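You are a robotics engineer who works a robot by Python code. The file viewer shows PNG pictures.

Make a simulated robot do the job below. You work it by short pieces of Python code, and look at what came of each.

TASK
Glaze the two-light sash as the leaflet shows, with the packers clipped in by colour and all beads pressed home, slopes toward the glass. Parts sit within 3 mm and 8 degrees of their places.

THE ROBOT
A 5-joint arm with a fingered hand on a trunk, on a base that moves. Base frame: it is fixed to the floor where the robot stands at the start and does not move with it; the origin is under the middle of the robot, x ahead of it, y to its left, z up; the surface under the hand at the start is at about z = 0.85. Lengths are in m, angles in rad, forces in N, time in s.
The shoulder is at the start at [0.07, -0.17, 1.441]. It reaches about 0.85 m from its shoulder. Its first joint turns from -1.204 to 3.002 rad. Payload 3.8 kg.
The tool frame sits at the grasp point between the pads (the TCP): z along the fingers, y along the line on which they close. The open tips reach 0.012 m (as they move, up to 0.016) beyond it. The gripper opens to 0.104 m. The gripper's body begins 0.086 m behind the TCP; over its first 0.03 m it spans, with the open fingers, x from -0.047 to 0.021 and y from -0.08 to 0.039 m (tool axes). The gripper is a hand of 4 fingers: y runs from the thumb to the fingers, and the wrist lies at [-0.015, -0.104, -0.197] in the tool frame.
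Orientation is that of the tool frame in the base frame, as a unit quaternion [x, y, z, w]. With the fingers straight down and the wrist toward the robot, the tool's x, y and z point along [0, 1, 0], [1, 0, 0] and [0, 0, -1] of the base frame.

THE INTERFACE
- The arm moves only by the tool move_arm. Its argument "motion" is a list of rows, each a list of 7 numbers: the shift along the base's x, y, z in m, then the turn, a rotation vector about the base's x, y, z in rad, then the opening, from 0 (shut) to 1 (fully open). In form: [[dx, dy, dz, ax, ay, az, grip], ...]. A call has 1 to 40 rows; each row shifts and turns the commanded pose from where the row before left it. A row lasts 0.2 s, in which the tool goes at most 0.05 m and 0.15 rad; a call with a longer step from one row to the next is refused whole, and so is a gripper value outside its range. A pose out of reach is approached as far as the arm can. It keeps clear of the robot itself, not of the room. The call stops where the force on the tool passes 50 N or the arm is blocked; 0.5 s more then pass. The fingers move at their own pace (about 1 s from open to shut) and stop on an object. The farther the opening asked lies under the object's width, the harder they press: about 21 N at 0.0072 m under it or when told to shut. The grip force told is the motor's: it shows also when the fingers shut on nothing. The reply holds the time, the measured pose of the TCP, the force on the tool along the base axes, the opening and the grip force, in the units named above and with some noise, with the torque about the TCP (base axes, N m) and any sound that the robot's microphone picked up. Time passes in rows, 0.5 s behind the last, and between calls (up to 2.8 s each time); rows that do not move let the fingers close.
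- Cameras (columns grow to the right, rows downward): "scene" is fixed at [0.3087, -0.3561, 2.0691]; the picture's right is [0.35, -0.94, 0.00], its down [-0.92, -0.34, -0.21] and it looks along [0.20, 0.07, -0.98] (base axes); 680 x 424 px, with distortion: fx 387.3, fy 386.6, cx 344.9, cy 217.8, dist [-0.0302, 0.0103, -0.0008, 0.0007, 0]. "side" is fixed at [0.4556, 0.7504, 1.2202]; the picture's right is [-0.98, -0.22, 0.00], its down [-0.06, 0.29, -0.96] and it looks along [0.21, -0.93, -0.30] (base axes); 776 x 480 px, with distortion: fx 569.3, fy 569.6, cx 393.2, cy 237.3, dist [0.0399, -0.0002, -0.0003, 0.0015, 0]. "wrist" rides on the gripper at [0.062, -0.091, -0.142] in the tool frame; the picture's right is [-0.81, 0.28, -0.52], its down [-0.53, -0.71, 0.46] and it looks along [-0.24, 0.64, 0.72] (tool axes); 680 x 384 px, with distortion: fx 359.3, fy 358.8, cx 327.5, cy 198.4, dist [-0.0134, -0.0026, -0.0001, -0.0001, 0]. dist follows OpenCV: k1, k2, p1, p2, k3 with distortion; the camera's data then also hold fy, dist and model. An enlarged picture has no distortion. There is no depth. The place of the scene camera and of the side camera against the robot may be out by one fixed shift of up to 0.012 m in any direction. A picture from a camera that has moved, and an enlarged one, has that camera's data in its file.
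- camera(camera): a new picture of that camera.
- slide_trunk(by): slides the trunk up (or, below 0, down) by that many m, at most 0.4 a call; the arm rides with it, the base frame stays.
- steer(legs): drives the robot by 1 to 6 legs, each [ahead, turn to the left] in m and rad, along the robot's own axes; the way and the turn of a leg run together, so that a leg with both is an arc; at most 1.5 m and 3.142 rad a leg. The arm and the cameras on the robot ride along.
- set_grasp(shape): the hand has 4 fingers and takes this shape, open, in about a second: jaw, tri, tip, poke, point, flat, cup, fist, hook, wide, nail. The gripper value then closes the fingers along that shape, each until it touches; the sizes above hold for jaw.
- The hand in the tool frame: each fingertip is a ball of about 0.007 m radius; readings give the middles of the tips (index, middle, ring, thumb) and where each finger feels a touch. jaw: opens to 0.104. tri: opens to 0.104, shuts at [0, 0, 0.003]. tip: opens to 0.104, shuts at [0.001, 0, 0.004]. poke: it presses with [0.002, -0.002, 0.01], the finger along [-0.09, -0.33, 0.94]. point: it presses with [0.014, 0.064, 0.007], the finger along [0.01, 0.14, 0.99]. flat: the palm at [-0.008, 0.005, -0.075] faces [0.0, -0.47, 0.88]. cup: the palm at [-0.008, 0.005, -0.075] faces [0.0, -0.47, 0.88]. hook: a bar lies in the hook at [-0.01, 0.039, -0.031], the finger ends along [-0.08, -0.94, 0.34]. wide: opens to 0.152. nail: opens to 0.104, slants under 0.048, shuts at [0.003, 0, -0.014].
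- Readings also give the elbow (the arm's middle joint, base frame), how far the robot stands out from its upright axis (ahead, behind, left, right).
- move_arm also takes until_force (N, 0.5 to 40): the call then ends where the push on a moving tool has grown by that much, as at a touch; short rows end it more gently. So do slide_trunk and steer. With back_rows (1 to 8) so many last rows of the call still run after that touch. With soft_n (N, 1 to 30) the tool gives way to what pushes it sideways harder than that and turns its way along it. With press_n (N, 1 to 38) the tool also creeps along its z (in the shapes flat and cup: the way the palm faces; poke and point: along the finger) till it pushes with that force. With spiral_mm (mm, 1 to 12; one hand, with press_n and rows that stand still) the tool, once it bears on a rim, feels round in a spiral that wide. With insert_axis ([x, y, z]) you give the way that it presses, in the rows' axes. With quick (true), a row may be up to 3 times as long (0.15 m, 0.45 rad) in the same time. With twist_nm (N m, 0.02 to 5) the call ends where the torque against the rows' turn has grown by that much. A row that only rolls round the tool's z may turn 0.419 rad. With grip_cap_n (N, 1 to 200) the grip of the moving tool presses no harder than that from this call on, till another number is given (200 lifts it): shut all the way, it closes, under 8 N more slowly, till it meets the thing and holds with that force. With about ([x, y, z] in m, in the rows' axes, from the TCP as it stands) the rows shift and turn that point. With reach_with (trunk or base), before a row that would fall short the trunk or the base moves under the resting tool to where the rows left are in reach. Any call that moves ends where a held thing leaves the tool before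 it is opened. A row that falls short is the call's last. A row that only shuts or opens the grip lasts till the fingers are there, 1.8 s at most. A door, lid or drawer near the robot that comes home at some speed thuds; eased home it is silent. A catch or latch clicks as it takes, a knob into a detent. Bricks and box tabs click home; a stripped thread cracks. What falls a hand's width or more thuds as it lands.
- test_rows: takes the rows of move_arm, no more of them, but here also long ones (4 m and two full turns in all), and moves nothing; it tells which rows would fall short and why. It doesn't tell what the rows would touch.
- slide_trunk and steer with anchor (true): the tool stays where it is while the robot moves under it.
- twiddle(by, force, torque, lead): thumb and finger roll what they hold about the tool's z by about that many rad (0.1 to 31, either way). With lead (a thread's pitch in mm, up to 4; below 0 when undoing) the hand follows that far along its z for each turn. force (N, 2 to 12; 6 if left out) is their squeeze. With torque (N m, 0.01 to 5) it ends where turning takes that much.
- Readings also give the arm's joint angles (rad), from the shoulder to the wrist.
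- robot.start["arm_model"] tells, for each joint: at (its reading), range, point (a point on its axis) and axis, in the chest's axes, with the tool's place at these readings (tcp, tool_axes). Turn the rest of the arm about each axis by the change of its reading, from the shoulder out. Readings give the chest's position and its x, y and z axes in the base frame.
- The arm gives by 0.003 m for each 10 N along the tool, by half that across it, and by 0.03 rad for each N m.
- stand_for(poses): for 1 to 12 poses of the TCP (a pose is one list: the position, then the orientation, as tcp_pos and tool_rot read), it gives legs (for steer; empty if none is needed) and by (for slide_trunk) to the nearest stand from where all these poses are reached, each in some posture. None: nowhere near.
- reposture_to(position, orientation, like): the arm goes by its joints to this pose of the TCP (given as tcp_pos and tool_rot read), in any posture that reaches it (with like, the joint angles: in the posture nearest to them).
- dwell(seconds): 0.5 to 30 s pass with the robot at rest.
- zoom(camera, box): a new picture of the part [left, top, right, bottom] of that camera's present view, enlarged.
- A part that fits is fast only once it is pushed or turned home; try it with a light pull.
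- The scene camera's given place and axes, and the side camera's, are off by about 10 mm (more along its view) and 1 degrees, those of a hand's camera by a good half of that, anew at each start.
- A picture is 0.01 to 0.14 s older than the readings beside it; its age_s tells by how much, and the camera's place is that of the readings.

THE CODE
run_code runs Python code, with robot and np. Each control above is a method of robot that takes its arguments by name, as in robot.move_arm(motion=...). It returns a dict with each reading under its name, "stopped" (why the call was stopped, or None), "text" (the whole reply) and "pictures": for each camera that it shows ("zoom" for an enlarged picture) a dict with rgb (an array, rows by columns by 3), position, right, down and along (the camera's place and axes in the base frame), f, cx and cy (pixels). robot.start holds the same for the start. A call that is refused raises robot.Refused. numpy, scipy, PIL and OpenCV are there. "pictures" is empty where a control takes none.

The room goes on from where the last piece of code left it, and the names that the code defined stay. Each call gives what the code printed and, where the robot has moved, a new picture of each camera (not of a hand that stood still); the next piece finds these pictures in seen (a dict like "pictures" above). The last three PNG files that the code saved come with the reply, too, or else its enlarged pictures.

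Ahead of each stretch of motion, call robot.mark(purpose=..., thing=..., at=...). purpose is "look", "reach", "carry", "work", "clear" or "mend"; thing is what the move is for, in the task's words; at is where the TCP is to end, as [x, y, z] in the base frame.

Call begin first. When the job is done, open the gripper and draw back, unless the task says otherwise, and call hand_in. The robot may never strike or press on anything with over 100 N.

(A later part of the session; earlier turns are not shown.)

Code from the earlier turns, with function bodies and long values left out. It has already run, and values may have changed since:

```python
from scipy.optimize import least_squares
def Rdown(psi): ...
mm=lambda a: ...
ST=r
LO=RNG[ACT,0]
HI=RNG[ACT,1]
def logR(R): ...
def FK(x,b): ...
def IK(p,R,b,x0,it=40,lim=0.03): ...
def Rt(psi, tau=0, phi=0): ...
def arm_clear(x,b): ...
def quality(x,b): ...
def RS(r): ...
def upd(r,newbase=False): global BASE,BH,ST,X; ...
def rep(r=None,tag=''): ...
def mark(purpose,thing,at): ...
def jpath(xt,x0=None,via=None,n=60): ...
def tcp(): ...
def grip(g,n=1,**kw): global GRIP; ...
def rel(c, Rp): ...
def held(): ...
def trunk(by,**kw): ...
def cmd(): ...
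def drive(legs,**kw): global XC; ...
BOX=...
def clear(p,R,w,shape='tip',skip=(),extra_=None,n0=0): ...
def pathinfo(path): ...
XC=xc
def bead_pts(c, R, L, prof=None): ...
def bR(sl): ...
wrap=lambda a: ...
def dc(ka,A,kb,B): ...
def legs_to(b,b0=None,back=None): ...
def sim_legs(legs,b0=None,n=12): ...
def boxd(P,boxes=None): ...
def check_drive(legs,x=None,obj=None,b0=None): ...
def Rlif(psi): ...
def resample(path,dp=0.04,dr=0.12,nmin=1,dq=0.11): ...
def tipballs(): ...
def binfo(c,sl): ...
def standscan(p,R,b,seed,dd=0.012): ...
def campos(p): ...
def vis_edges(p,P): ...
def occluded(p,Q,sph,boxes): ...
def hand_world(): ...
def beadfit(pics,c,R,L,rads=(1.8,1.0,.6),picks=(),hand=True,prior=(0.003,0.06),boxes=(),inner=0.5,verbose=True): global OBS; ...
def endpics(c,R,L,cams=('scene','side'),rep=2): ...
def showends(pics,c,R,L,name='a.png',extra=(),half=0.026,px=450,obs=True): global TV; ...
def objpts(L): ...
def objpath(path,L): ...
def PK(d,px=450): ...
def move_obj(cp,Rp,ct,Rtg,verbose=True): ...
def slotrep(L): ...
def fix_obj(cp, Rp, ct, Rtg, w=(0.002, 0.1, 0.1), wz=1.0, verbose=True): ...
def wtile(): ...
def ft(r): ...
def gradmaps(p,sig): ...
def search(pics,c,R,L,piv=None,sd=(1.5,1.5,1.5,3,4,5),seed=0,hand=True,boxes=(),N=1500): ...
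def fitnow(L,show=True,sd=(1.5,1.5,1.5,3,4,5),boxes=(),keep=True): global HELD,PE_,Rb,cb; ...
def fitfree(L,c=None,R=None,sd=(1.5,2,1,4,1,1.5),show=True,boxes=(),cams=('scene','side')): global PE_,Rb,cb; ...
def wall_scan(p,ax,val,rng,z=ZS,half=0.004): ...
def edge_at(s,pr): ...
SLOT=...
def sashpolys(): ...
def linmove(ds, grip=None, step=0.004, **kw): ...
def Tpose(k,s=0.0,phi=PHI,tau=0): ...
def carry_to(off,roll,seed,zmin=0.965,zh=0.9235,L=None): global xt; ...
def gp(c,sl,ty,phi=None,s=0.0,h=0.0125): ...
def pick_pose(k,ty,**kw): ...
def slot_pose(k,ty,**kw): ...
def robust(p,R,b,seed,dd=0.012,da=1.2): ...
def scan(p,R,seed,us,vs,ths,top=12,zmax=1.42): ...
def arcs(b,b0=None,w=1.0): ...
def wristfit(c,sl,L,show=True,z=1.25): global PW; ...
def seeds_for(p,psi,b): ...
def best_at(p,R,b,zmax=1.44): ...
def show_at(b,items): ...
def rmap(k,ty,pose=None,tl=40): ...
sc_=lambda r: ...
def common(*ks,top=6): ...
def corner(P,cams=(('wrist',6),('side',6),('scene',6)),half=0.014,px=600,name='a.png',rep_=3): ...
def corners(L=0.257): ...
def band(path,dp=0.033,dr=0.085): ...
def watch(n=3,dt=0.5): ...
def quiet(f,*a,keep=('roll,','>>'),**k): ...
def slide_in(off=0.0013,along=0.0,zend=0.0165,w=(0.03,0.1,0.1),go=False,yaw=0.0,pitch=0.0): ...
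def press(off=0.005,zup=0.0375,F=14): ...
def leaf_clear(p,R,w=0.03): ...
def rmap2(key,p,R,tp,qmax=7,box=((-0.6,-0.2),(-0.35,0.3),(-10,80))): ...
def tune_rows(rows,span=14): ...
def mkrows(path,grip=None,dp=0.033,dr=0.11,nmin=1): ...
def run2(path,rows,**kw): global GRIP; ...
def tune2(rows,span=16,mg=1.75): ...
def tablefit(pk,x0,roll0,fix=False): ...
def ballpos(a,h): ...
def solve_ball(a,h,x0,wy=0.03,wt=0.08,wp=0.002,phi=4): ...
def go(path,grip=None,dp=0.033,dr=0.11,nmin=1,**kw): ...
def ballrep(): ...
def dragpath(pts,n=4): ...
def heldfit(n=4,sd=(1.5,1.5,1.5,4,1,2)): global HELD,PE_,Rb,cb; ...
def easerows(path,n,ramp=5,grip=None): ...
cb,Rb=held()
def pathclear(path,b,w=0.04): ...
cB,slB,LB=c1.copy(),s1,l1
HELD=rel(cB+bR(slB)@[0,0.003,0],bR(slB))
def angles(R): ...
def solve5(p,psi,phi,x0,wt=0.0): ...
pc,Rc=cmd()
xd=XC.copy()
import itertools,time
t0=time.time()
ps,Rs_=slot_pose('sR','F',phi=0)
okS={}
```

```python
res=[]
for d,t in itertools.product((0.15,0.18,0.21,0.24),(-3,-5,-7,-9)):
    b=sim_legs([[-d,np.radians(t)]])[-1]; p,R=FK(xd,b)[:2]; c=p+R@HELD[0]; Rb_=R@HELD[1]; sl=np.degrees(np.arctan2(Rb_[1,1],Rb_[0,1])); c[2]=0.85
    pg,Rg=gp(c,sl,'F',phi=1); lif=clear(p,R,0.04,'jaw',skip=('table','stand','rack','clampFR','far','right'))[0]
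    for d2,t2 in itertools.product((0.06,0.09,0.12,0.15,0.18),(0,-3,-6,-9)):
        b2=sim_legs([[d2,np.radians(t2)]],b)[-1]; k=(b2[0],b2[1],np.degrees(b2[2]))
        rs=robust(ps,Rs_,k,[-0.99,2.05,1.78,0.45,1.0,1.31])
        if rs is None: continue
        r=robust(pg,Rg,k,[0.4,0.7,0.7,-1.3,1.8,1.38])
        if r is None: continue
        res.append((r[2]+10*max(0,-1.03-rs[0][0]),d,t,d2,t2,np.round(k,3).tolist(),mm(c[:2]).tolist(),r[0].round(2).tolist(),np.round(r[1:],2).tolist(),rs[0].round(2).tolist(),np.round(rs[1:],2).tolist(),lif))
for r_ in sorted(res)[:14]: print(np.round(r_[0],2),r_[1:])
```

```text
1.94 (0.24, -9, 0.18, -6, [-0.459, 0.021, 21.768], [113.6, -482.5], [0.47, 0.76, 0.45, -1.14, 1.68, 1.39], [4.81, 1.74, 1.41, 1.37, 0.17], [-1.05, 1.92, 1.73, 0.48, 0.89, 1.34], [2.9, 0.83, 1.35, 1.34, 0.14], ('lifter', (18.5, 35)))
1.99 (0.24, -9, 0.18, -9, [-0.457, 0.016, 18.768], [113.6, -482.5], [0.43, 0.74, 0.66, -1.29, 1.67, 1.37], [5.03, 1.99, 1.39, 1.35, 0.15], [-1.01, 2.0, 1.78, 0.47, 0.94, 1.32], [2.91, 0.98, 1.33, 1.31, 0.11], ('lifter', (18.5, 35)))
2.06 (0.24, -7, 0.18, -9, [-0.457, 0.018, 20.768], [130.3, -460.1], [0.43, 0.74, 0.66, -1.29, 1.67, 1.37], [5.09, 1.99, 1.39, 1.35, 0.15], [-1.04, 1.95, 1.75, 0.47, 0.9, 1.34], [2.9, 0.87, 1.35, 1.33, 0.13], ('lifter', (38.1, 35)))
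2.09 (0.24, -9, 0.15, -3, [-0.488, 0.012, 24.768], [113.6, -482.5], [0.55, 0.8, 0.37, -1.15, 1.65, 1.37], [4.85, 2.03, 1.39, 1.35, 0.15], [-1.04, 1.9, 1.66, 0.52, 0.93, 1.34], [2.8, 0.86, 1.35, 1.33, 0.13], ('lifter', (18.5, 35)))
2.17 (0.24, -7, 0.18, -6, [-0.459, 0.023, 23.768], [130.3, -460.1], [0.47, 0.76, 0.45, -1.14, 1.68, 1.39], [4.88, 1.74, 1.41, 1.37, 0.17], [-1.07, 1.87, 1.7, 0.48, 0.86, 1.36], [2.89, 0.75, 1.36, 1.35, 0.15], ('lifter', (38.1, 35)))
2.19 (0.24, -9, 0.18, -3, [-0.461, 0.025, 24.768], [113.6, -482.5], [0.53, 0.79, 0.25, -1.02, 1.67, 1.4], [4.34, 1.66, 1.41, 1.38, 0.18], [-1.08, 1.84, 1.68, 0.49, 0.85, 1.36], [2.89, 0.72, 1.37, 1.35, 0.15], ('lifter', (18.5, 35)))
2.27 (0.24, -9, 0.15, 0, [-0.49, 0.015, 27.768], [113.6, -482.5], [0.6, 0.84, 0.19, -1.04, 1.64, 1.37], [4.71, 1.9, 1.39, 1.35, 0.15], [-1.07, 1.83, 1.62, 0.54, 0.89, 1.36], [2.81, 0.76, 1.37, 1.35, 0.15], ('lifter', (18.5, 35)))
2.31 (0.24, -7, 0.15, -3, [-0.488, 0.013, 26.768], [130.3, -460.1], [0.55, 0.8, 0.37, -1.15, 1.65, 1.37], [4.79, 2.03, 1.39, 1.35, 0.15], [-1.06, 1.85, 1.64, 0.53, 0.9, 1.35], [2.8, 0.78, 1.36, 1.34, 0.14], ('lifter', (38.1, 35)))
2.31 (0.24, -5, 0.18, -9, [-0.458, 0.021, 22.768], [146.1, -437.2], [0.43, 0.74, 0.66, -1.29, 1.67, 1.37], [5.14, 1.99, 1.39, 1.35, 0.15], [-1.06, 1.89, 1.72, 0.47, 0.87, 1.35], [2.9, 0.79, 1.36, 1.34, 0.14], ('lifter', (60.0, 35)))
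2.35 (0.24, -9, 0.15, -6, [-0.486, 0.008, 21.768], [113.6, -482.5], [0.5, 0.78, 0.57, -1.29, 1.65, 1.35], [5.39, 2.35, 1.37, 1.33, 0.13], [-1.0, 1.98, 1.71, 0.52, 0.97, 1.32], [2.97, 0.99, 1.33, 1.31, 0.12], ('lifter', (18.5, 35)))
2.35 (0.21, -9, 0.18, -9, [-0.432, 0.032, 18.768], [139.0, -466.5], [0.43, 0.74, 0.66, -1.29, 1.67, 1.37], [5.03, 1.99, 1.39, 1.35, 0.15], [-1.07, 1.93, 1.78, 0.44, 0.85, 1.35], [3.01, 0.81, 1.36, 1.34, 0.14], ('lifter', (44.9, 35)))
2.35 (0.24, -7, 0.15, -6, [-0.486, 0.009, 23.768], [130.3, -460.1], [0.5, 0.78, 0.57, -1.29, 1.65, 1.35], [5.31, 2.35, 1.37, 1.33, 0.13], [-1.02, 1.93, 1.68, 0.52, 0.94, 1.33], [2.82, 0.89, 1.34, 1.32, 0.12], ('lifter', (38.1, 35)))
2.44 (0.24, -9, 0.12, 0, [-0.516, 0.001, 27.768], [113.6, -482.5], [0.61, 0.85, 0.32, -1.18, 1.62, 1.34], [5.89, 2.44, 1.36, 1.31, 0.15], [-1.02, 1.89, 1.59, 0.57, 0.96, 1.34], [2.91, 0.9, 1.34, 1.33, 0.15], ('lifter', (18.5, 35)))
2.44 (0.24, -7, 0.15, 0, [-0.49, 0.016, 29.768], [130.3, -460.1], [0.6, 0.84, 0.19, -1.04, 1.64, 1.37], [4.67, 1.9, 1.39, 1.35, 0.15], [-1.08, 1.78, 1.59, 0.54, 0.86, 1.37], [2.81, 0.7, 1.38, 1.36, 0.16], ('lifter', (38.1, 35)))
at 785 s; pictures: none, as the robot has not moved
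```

```python
legs=[[-0.21,np.radians(-7)]]
be=check_drive(legs,xd)
mark('carry','long bead',FK(xd,be)[0])
r=trunk(0.008); rep(); ft(r)
if r['gripper_width']>0.01:
    r=drive(legs); ft(r); print(mm(held()[0]))
```

```text
legs [[-0.21, -7.0]] end [-0.595 -0.042] 29.8 arm 0.036 base 0.16 obj 0.006 umax 0.263 tcp [  42.9 -439.2  868.9]
 t 785.4 tcp [ 258.9 -245.3  870. ] fk [ 260.7 -244.1  870.4] F [-0.3  0.3 -0.2] w 0.0149 g 6.9 zc 1.3976  {'touch': [[0.0086, 0.0072, 0.0045], [-0.0096, 0.0076, 0.003], None, [-0.0004, -0.01, 0.0029]]}
785.4 [[8.0, 12.8, 4.2], [-8.7, 13.1, 4.2], [0.4, -14.7, 3.3]] 0.0149 6.9
base [-0.5959 -0.0429] 29.58
 t 787.4 tcp [  39.2 -443.7  871.2] fk [  38.9 -443.5  871.1] F [ 0.4 -0.5 -0.2] w 0.0145 g 7.0 zc 1.398  {'touch': [[0.0085, 0.0085, 0.0043], [-0.0091, 0.0079, 0.0037], None, [0.0002, -0.01, 0.0022]]}
787.4 [[8.0, 12.8, 4.2], [-8.7, 13.1, 4.2], [0.4, -14.7, 3.3]] 0.0145 7.0
[ 151.5 -448.6  859. ]
at 787 s; pictures: scene, wrist, side
```

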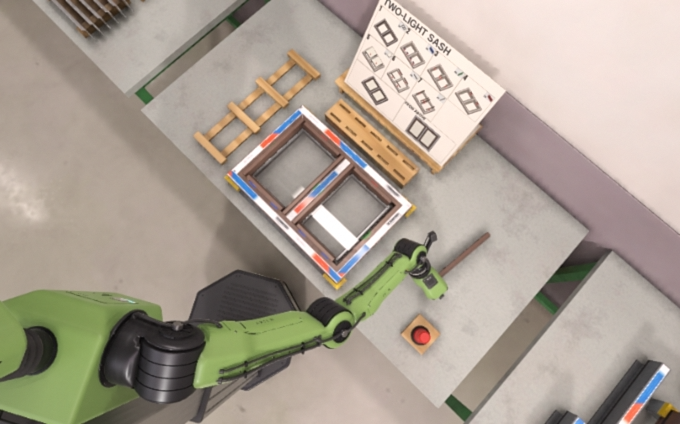

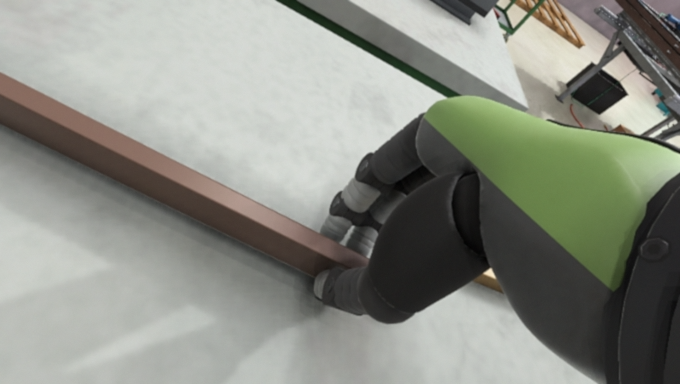

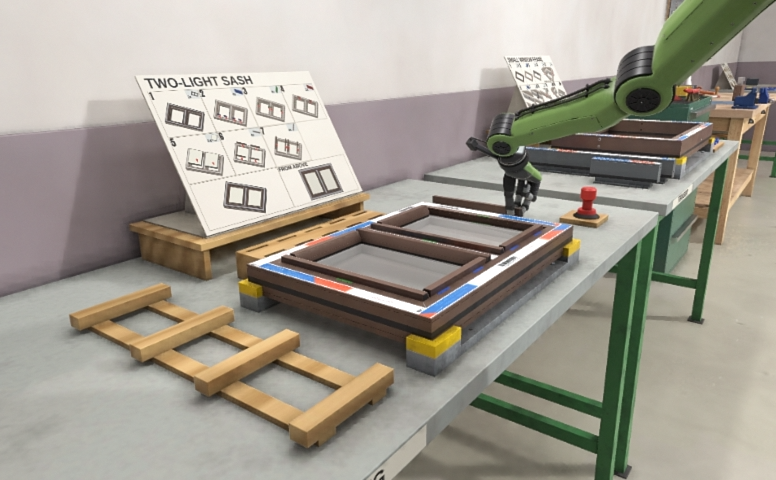

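```python
r=trunk(-0.0085,until_force=3); rep()
mark('clear','long bead',tcp()+[0,0,0.05])
r=grip(0.36); rep(); ft(r)
cB,Rb_=held(); cB[2]=0.85; slB=float(np.degrees(np.arctan2(Rb_[1,1],Rb_[0,1]))); print(mm(cB),slB)
x=wristfit(cB,slB,LB,z=1.0)
```

```text
t 788.5 tcp [  40.5 -444.2  862.7] fk [  39.9 -443.8  862.2] F [-0.4 -0.2  0. ] w 0.0147 g 7.7 zc 1.3907  {'touch': [[0.008, 0.0083, 0.0032], [-0.0088, 0.008, 0.0029], None, [0.0005, -0.0103, 0.0034]]}
 t 790.0 tcp [  40.8 -444.   862.9] fk [  40.4 -443.7  862.4] F [-0.2 -1.3  2.8] w 0.0414 g 0.0 zc 1.3908  {'touch': [None, None, None, [-0.0062, -0.033, 0.0108]]}
790.0 [[9.4, 25.6, 3.7], [-8.8, 26.7, 3.8], [-0.6, -31.0, 3.0]] 0.0414 0.0
[ 153.  -448.6  850. ] -97.31922672586008
wrist fit along,across [8.6 2.3] yaw 0.07
at 790 s; pictures: scene, wrist, side, a.png
```

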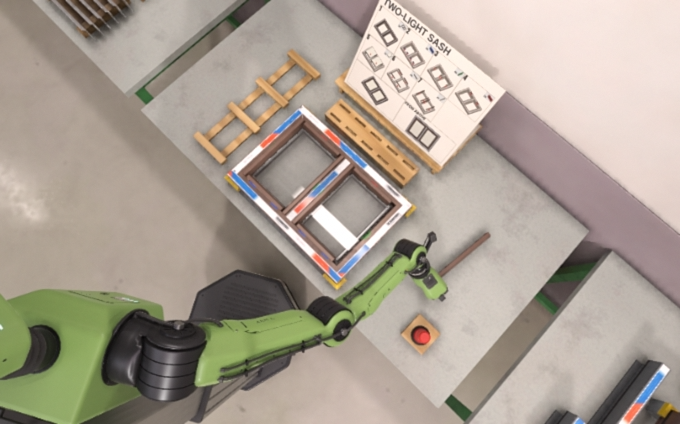

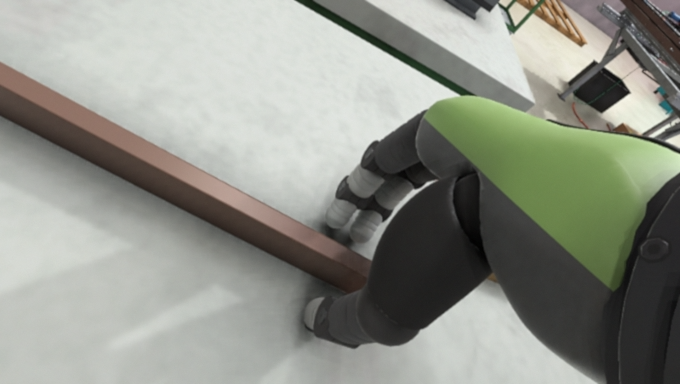

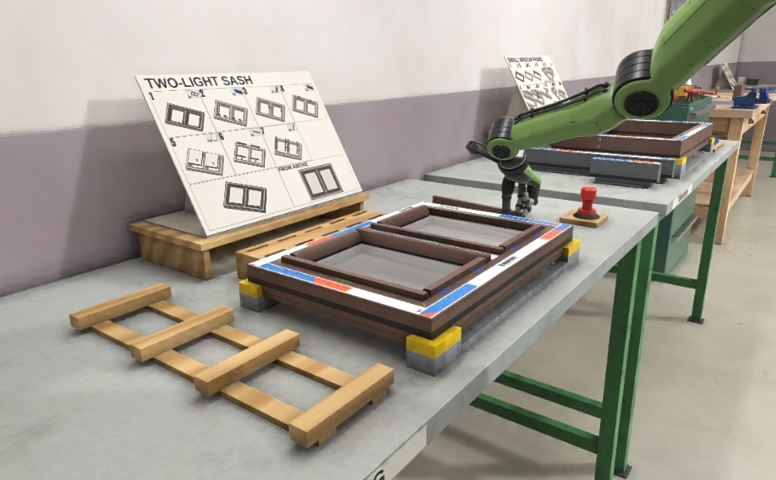

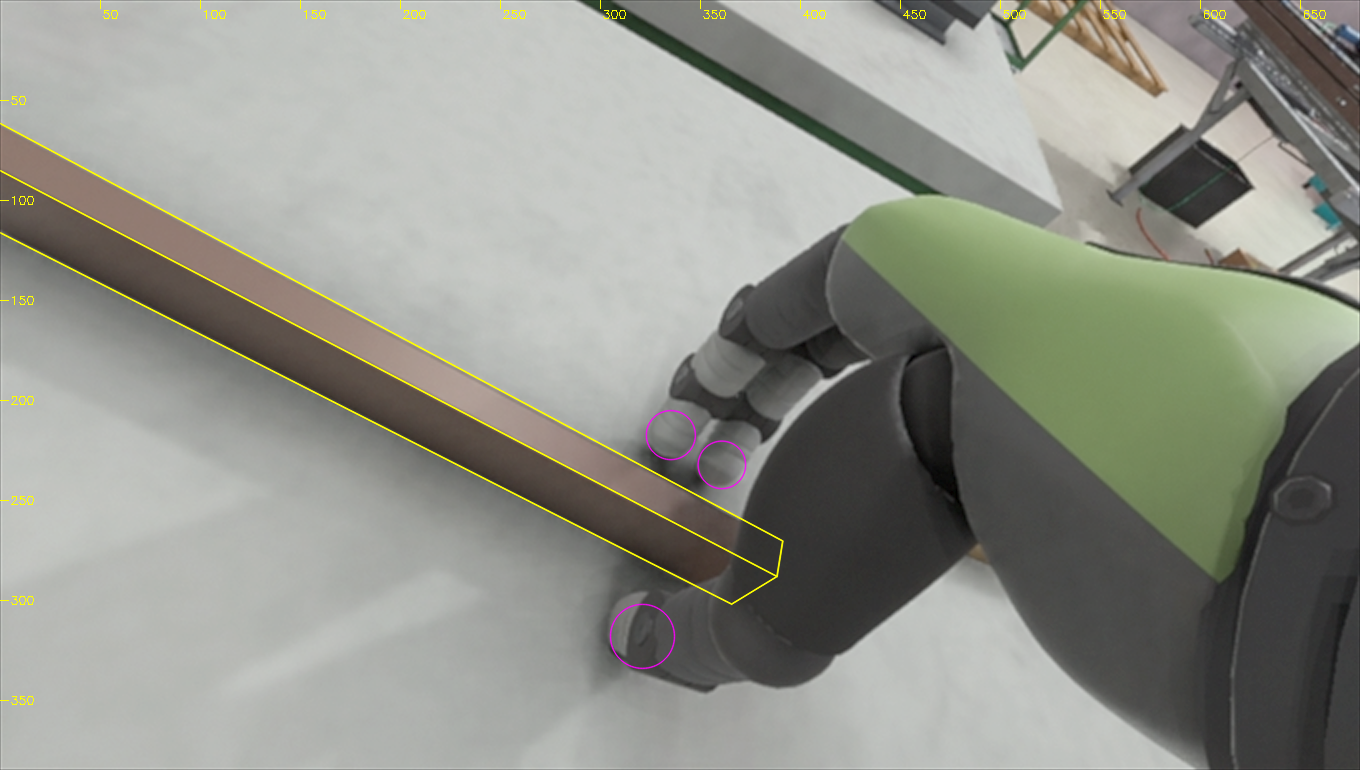

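```python
pg,Rg=gp(cB,slB,'F',phi=1); res=[]
for d2,t2 in itertools.product((0.12,0.135,0.15,0.165,0.18,0.195),(0,-2,-4,-6,-8,-10,-12)):
    b2=sim_legs([[d2,np.radians(t2)]])[-1]; k=(b2[0],b2[1],np.degrees(b2[2]))
    rs=robust(ps,Rs_,k,[-0.99,2.05,1.78,0.45,1.0,1.31],dd=0.008,da=0.8)
    if rs is None: continue
    r=robust(pg,Rg,k,[0.4,0.7,0.7,-1.3,1.8,1.38],dd=0.008,da=0.8)
    if r is None: continue
    res.append((r[2]+10*max(0,-1.03-rs[0][0]),d2,t2,np.round(k,3).tolist(),r[0].round(2).tolist(),np.round(r[1:],2).tolist(),rs[0].round(2).tolist(),np.round(rs[1:],2).tolist(),mm(FK(XC,b2)[0]).tolist()))
for r_ in sorted(res)[:12]: print(np.round(r_[0],2),r_[1:])
```

```text
2.43 (0.195, -12, [-0.417, 0.035, 17.571], [0.38, 0.72, 0.81, -1.37, 1.66, 1.36], [5.26, 1.95, 1.38, 1.35, 0.15], [-1.08, 1.93, 1.82, 0.42, 0.83, 1.35], [3.05, 0.78, 1.36, 1.35, 0.15], [121.3, -488.6, 862.3])
2.46 (0.18, -10, [-0.432, 0.032, 19.571], [0.42, 0.74, 0.72, -1.34, 1.66, 1.36], [5.04, 2.0, 1.38, 1.35, 0.15], [-1.08, 1.91, 1.78, 0.44, 0.84, 1.35], [2.99, 0.76, 1.36, 1.35, 0.15], [124.3, -472.6, 862.3])
2.52 (0.165, -8, [-0.447, 0.029, 21.571], [0.46, 0.76, 0.64, -1.3, 1.65, 1.36], [4.76, 2.08, 1.37, 1.34, 0.14], [-1.07, 1.89, 1.74, 0.47, 0.85, 1.35], [2.94, 0.75, 1.36, 1.35, 0.15], [126.8, -456.5, 862.3])
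2.6 (0.15, -4, [-0.462, 0.027, 25.571], [0.53, 0.79, 0.43, -1.19, 1.65, 1.37], [4.67, 2.0, 1.38, 1.35, 0.15], [-1.09, 1.82, 1.67, 0.5, 0.84, 1.37], [2.88, 0.69, 1.37, 1.36, 0.16], [143.5, -417.1, 862.3])
2.6 (0.15, -6, [-0.461, 0.025, 23.571], [0.51, 0.78, 0.56, -1.28, 1.65, 1.35], [4.98, 2.2, 1.37, 1.34, 0.14], [-1.07, 1.87, 1.7, 0.49, 0.86, 1.36], [2.88, 0.75, 1.36, 1.35, 0.15], [128.8, -440.3, 862.3])
2.62 (0.18, -12, [-0.431, 0.029, 17.571], [0.42, 0.74, 0.86, -1.45, 1.64, 1.34], [5.1, 2.42, 1.35, 1.32, 0.12], [-1.05, 1.97, 1.81, 0.43, 0.87, 1.34], [3.01, 0.85, 1.34, 1.33, 0.13], [107.5, -494.6, 862.3])
2.67 (0.165, -10, [-0.445, 0.026, 19.571], [0.45, 0.75, 0.78, -1.42, 1.64, 1.34], [5.32, 2.48, 1.35, 1.32, 0.12], [-1.05, 1.95, 1.77, 0.46, 0.88, 1.34], [2.95, 0.83, 1.35, 1.34, 0.14], [110.7, -478.8, 862.3])
2.7 (0.135, -2, [-0.477, 0.022, 27.571], [0.57, 0.82, 0.37, -1.18, 1.63, 1.35], [5.07, 2.13, 1.37, 1.34, 0.14], [-1.09, 1.8, 1.63, 0.52, 0.85, 1.37], [2.84, 0.69, 1.37, 1.36, 0.16], [144.2, -400.5, 862.3])
2.72 (0.135, -4, [-0.476, 0.02, 25.571], [0.55, 0.8, 0.49, -1.26, 1.63, 1.34], [5.4, 2.34, 1.36, 1.33, 0.13], [-1.07, 1.85, 1.66, 0.51, 0.88, 1.36], [2.84, 0.75, 1.36, 1.35, 0.15], [130.2, -424.0, 862.3])
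2.76 (0.15, -8, [-0.46, 0.022, 21.571], [0.49, 0.77, 0.7, -1.39, 1.63, 1.33], [5.66, 2.58, 1.35, 1.31, 0.11], [-1.05, 1.92, 1.73, 0.48, 0.89, 1.34], [2.89, 0.82, 1.35, 1.34, 0.14], [113.3, -463.0, 862.3])
2.81 (0.12, 0, [-0.491, 0.017, 29.571], [0.61, 0.85, 0.31, -1.17, 1.62, 1.34], [5.53, 2.29, 1.35, 1.32, 0.12], [-1.08, 1.78, 1.59, 0.54, 0.87, 1.37], [2.8, 0.7, 1.37, 1.36, 0.16], [144.4, -383.9, 862.3])
2.87 (0.12, -2, [-0.49, 0.015, 27.571], [0.59, 0.83, 0.44, -1.25, 1.62, 1.33], [5.91, 2.52, 1.35, 1.31, 0.12], [-1.06, 1.83, 1.62, 0.54, 0.89, 1.36], [2.79, 0.75, 1.36, 1.35, 0.15], [131.0, -407.7, 862.3])
at 790 s; pictures: none, as the robot has not moved
```

```python
trunk(0.05); rep()
mark('reach','long bead',pg)
legs=[[0.165,np.radians(-8)]]; check_drive(legs)
drive(legs)
quiet(fitfree,LB,c=cB.copy(),R=bR(slB),sd=(3,3,.5,1,.3,1.5),cams=('scene',))
print(mm(cb),np.degrees(logR(bR(slB).T@Rb)).round(2))
```

```text
t 791.2 tcp [  38.9 -442.7  911.5] fk [  39.  -443.   911.4] F [ 0.1  0.1 -0.2] w 0.0388 g 0.0 zc 1.4381  
legs [[0.165, -8.0]] end [-0.446  0.029] 21.6 arm 0.117 base 0.225 obj 0.049 umax 0.128 tcp [ 126.5 -456.4  911.9]
base [-0.4486  0.0285] 21.28
 t 792.8 tcp [ 122.7 -460.1  912.3] fk [ 122.3 -458.9  911.8] F [ 0.  -0.8  0.2] w 0.0388 g 0.0 zc 1.4379  
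roll,pitch,yaw [ 0.34  0.52 -7.25] back foot ends (along,off wall,up) [[-279.4, 449.0, -55.0], [-24.6, 416.6, -57.5]] centre [-152.   432.8  -56.2]
[ 152.7 -447.   848.5] [0.31 0.54 0.07]
at 793 s; pictures: scene, wrist, side, a.png
```

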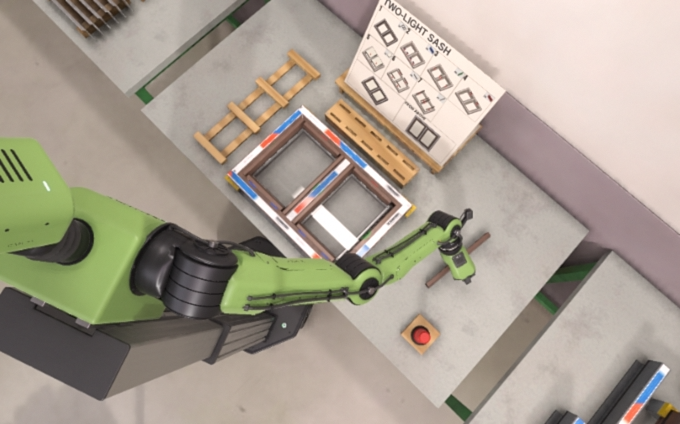

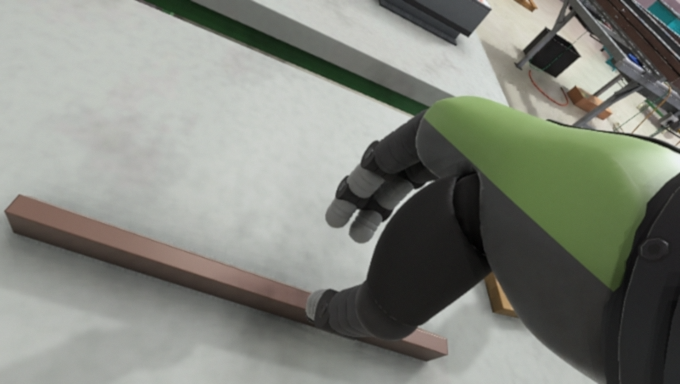

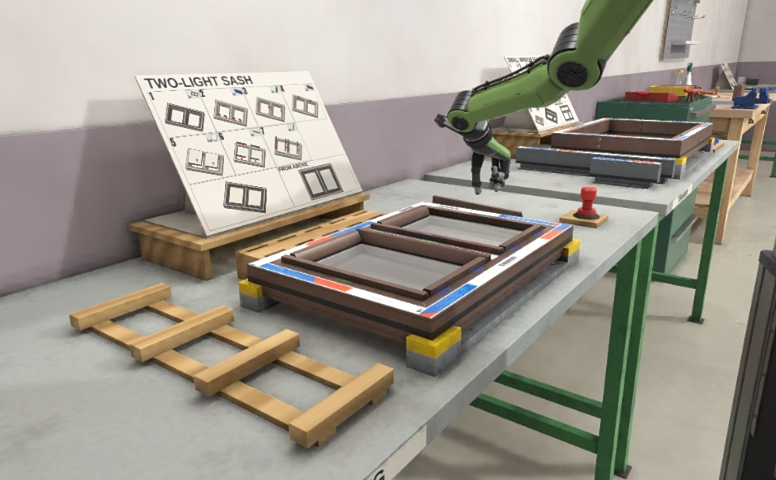

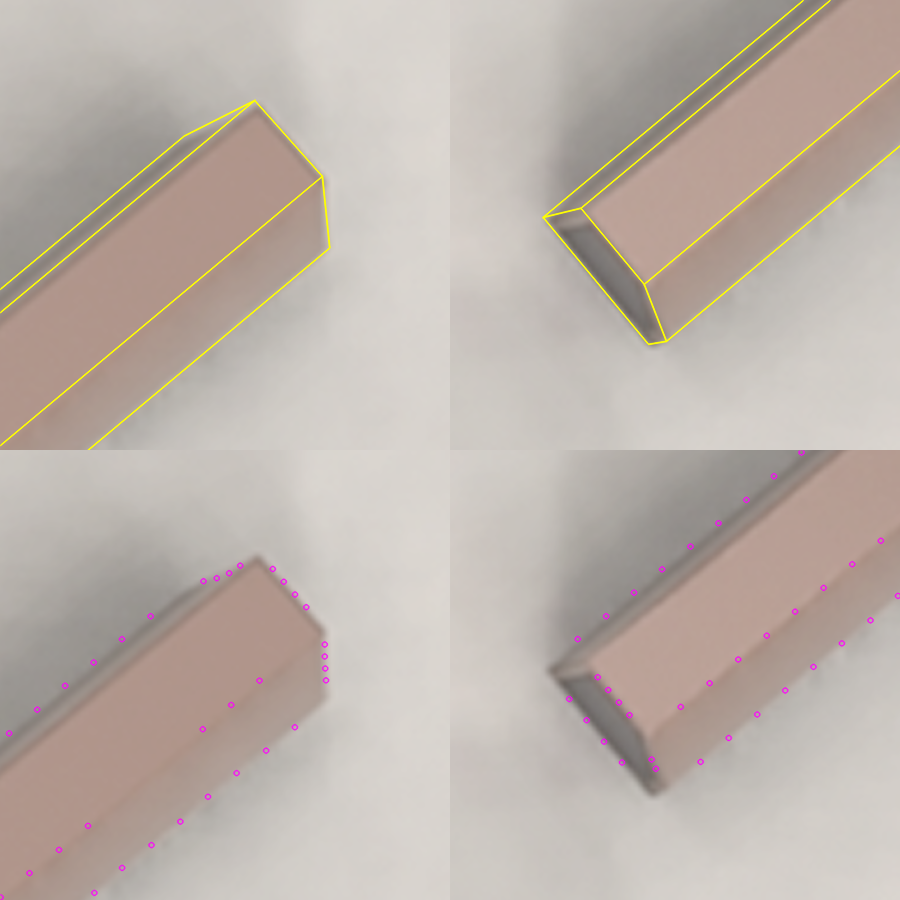

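```python
x=wristfit(cB,slB,LB,z=1.0)
cW=cB+bR(slB)@[x[0],x[1],0]; print(mm(cW))
for phi in (-1.5,0,1,2.5):
    pg,Rg=gp(cB+bR(slB)@[x[0]/2,x[1]/2+0.0005,0],slB+np.degrees(x[2])/2,'F',phi=phi); xg,e=IK(pg,Rg,BASE,np.array([0.46,0.76,0.64,-1.3,1.65,1.36])); print(phi,xg.round(3),e,quality(xg,BASE),pathinfo(jpath(xg,XC)))
```

```text
wrist fit along,across [-0.5  2.9] yaw 0.01
[ 153.1 -451.5  850. ]
-1.5 [ 0.544  0.745  0.489 -1.209  1.615  1.371] 2.986842704404849e-09 (np.float64(4.476355822958827), np.float64(1.843461388346252)) {'zmin': 0.912, 'zmax': 0.93, 'end': [151.9, -459.5, 929.7], 'clear': 0.117, 'tilt': 6.5, 'jump': 0.005}
0 [ 0.499  0.753  0.589 -1.277  1.633  1.361] 2.957573554481997e-07 (np.float64(4.462664829488797), np.float64(1.9110703438560679)) {'zmin': 0.912, 'zmax': 0.94, 'end': [151.9, -459.5, 939.9], 'clear': 0.117, 'tilt': 6.5, 'jump': 0.005}
1 [ 0.472  0.76   0.653 -1.323  1.643  1.353] 3.785588786979007e-08 (np.float64(4.531441209753625), np.float64(1.9709877153386164)) {'zmin': 0.912, 'zmax': 0.948, 'end': [151.9, -459.5, 948.4], 'clear': 0.117, 'tilt': 6.5, 'jump': 0.005}
2.5 [ 0.437  0.775  0.747 -1.393  1.653  1.338] 5.298047112960548e-10 (np.float64(4.584956346595897), np.float64(2.088381275508343)) {'zmin': 0.912, 'zmax': 0.963, 'end': [151.9, -459.5, 963.3], 'clear': 0.117, 'tilt': 6.5, 'jump': 0.004}
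at 793 s; pictures: a.png
```

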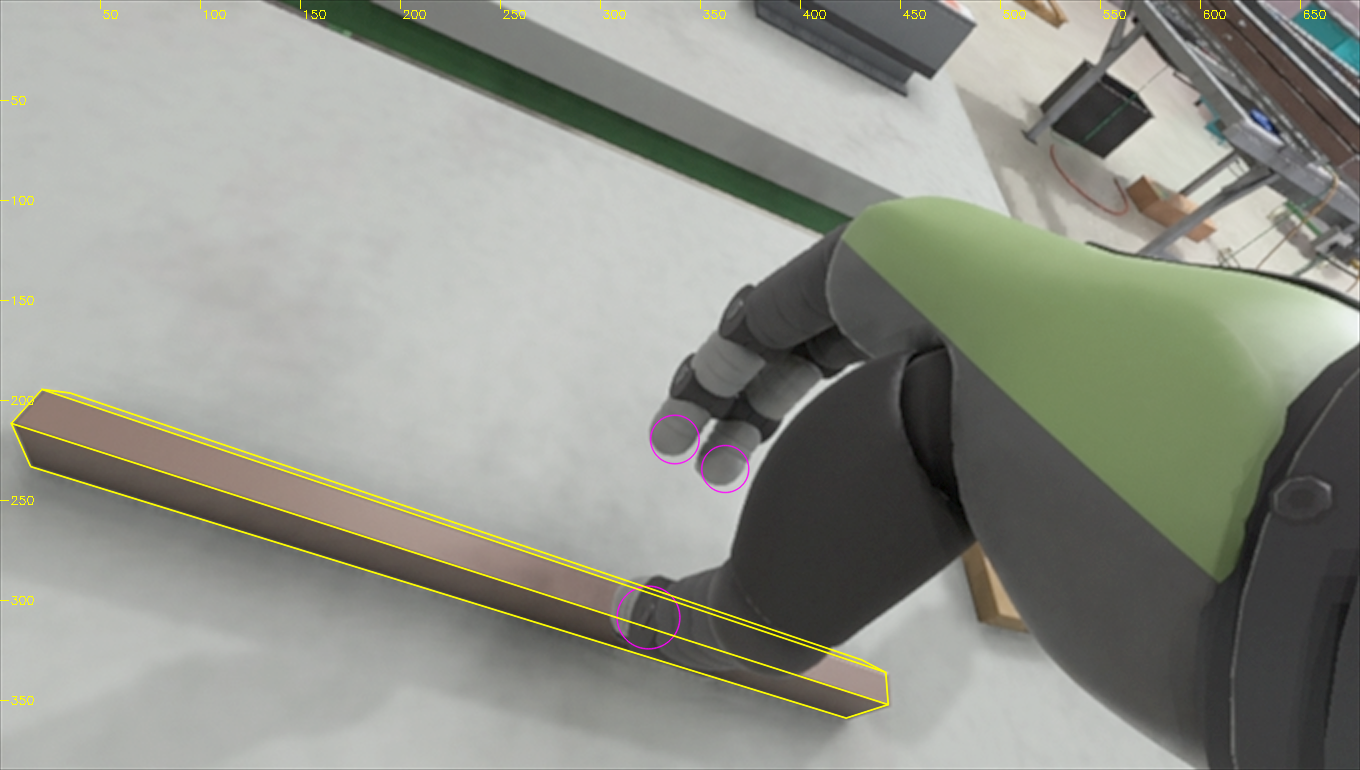

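```python
cB=cW.copy()
pg,Rg=gp(cB+bR(slB)@[0,0.001,0],slB,'F',phi=-1.0); xg,e=IK(pg,Rg,BASE,xg)
path=jpath(xg,XC); go(path,nmin=3); binfo(cB,slB); print(angles(RS(ST)).round(1),slB)
x=wristfit(cB,slB,LB,z=1.0,show=False)
```

```text
t 794.1 tcp [ 154.2 -461.6  933.7] fk [ 153.8 -461.4  934.1] F [0.2 0.4 0.4] w 0.0388 g 0.1 zc 1.4382  
tips in bead frame [[-11.6, 35.5, 79.5], [6.6, 36.5, 79.4], [-3.2, -16.4, 81.3]] tcp [-2.1  9.8 83.9]
[-97.5  -0.2  -1. ] -97.31922672586008
wrist fit along,across [-0.5 -1.8] yaw 0.19
at 794 s; pictures: scene, wrist, side, 3983_zoom.png
```

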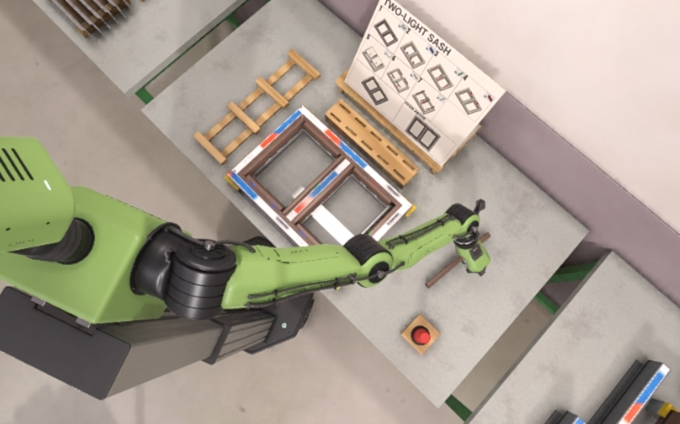

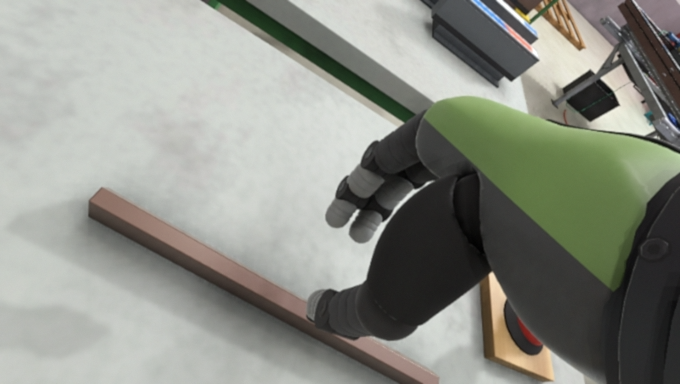

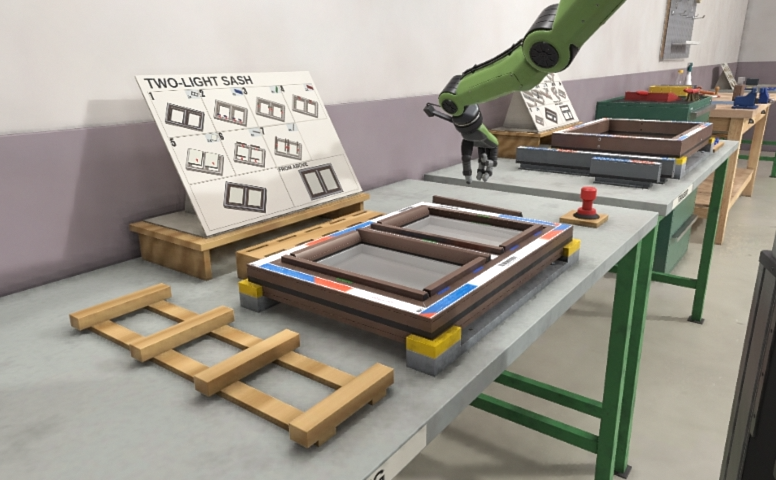

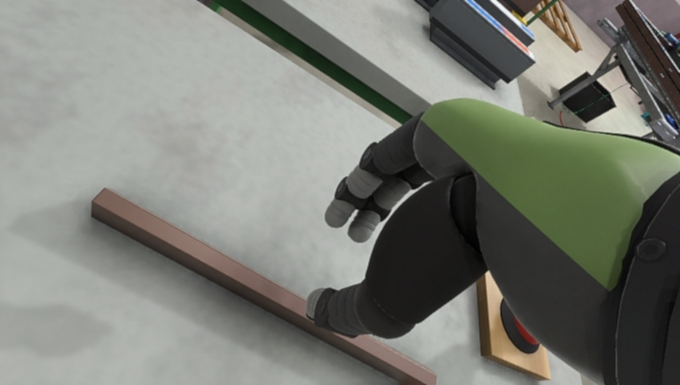

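```python
r=trunk(0.859-tcp()[2],until_force=3); rep(); binfo(cB,slB)
if tcp()[2]<0.865:
    r=grip(0,n=6,grip_cap_n=8); rep(); ft(r); binfo(cB,slB)
```

```text
t 799.0 tcp [ 154.8 -462.3  863.6] fk [ 154.  -461.4  863.2] F [-0.3  0.3  1.2] w 0.0391 g 0.0 zc 1.3673 the force on the tool changed by as much as was asked; the commanded pose is now the measured one {'touch': [[0.0135, 0.0263, 0.0124], None, None, None]}
tips in bead frame [[-11.7, 37.1, 9.4], [6.5, 35.5, 8.6], [-4.0, -15.7, 11.1]] tcp [-2.6 10.1 13.4]
 t 801.5 tcp [ 154.9 -462.3  863.5] fk [ 153.8 -461.7  863. ] F [-0.1 -0.6  0.4] w 0.0141 g 7.8 zc 1.3674  {'touch': [[0.0097, 0.0064, 0.0034], [-0.0089, 0.0058, 0.0042], None, [-0.0006, -0.0123, 0.0034]]}
801.5 [[9.4, 10.8, 2.2], [-7.8, 11.1, 3.4], [-0.1, -16.9, 2.9]] 0.0141 7.8
tips in bead frame [[-12.5, 21.2, 11.1], [4.7, 21.5, 9.9], [-3.1, -6.5, 10.9]] tcp [-2.6 10.2 13.2]
at 802 s; pictures: scene, wrist, side
```

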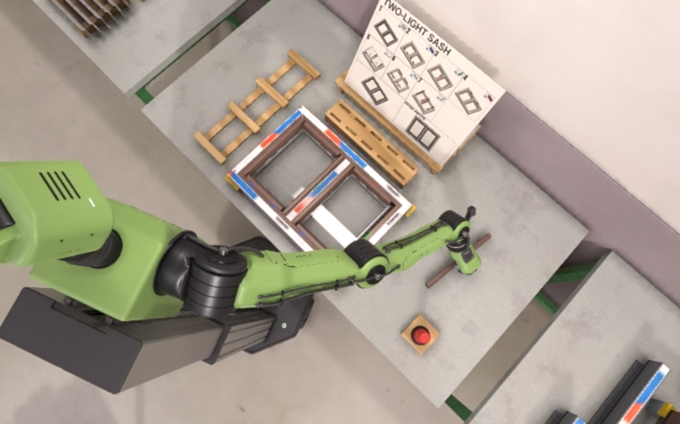

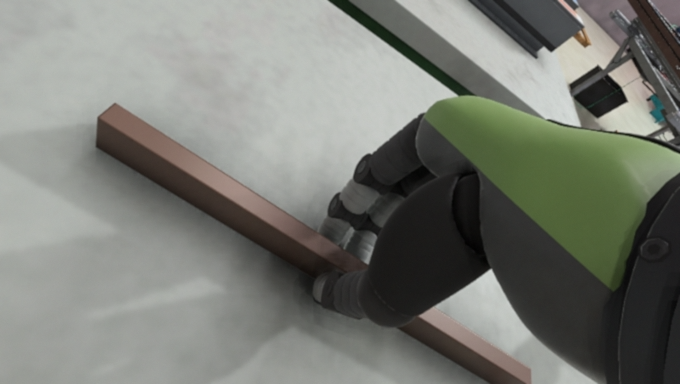

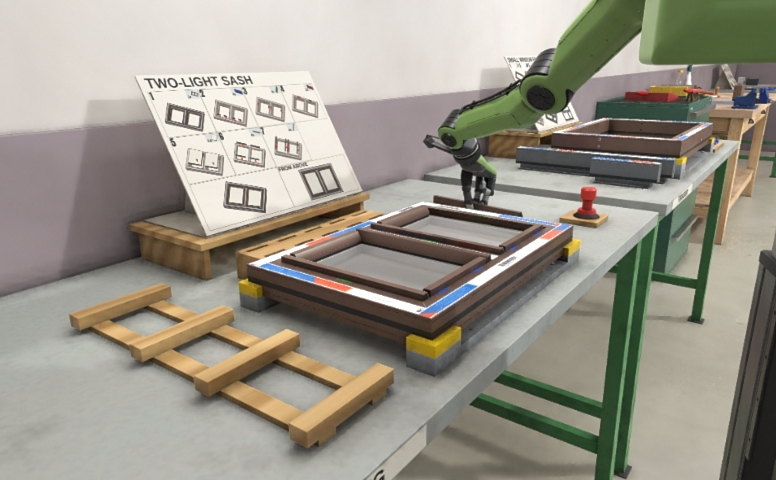

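```python
cS,slS=SLOT['sR']
HELD=rel(cB+bR(slB)@[-0.0005,-0.0018,0.0005],bR(slB))
mark('carry','long bead',cS+[0,0.006,0.04])
r=trunk(0.03); rep(); ft(r)
quiet(heldfit,3)
print(mm(HELD[0]),np.degrees(logR(bR(slB).T@held()[1])).round(2))
```

```text
t 802.6 tcp [ 155.6 -462.2  891.1] fk [ 154.1 -461.1  891.2] F [ 0.5 -0.6 -0.2] w 0.014 g 7.5 zc 1.3947  {'touch': [[0.009, 0.0058, 0.0022], [-0.0086, 0.0053, 0.004], None, [0.0001, -0.0119, 0.0028]]}
802.6 [[9.4, 10.8, 2.2], [-7.8, 11.1, 3.4], [-0.1, -16.9, 2.9]] 0.014 7.5
c [ 152.  -448.6  879. ] heading 261.51 roll,pitch [-0.1   1.98] tips [[-15.5, 23.4, 9.2], [1.8, 24.0, 8.6], [-5.5, -4.1, 9.3]]
[ -4.5 -12.3  12.4] [-0.08  1.98 -1.17]
at 803 s; pictures: scene, wrist, side, a.png
```

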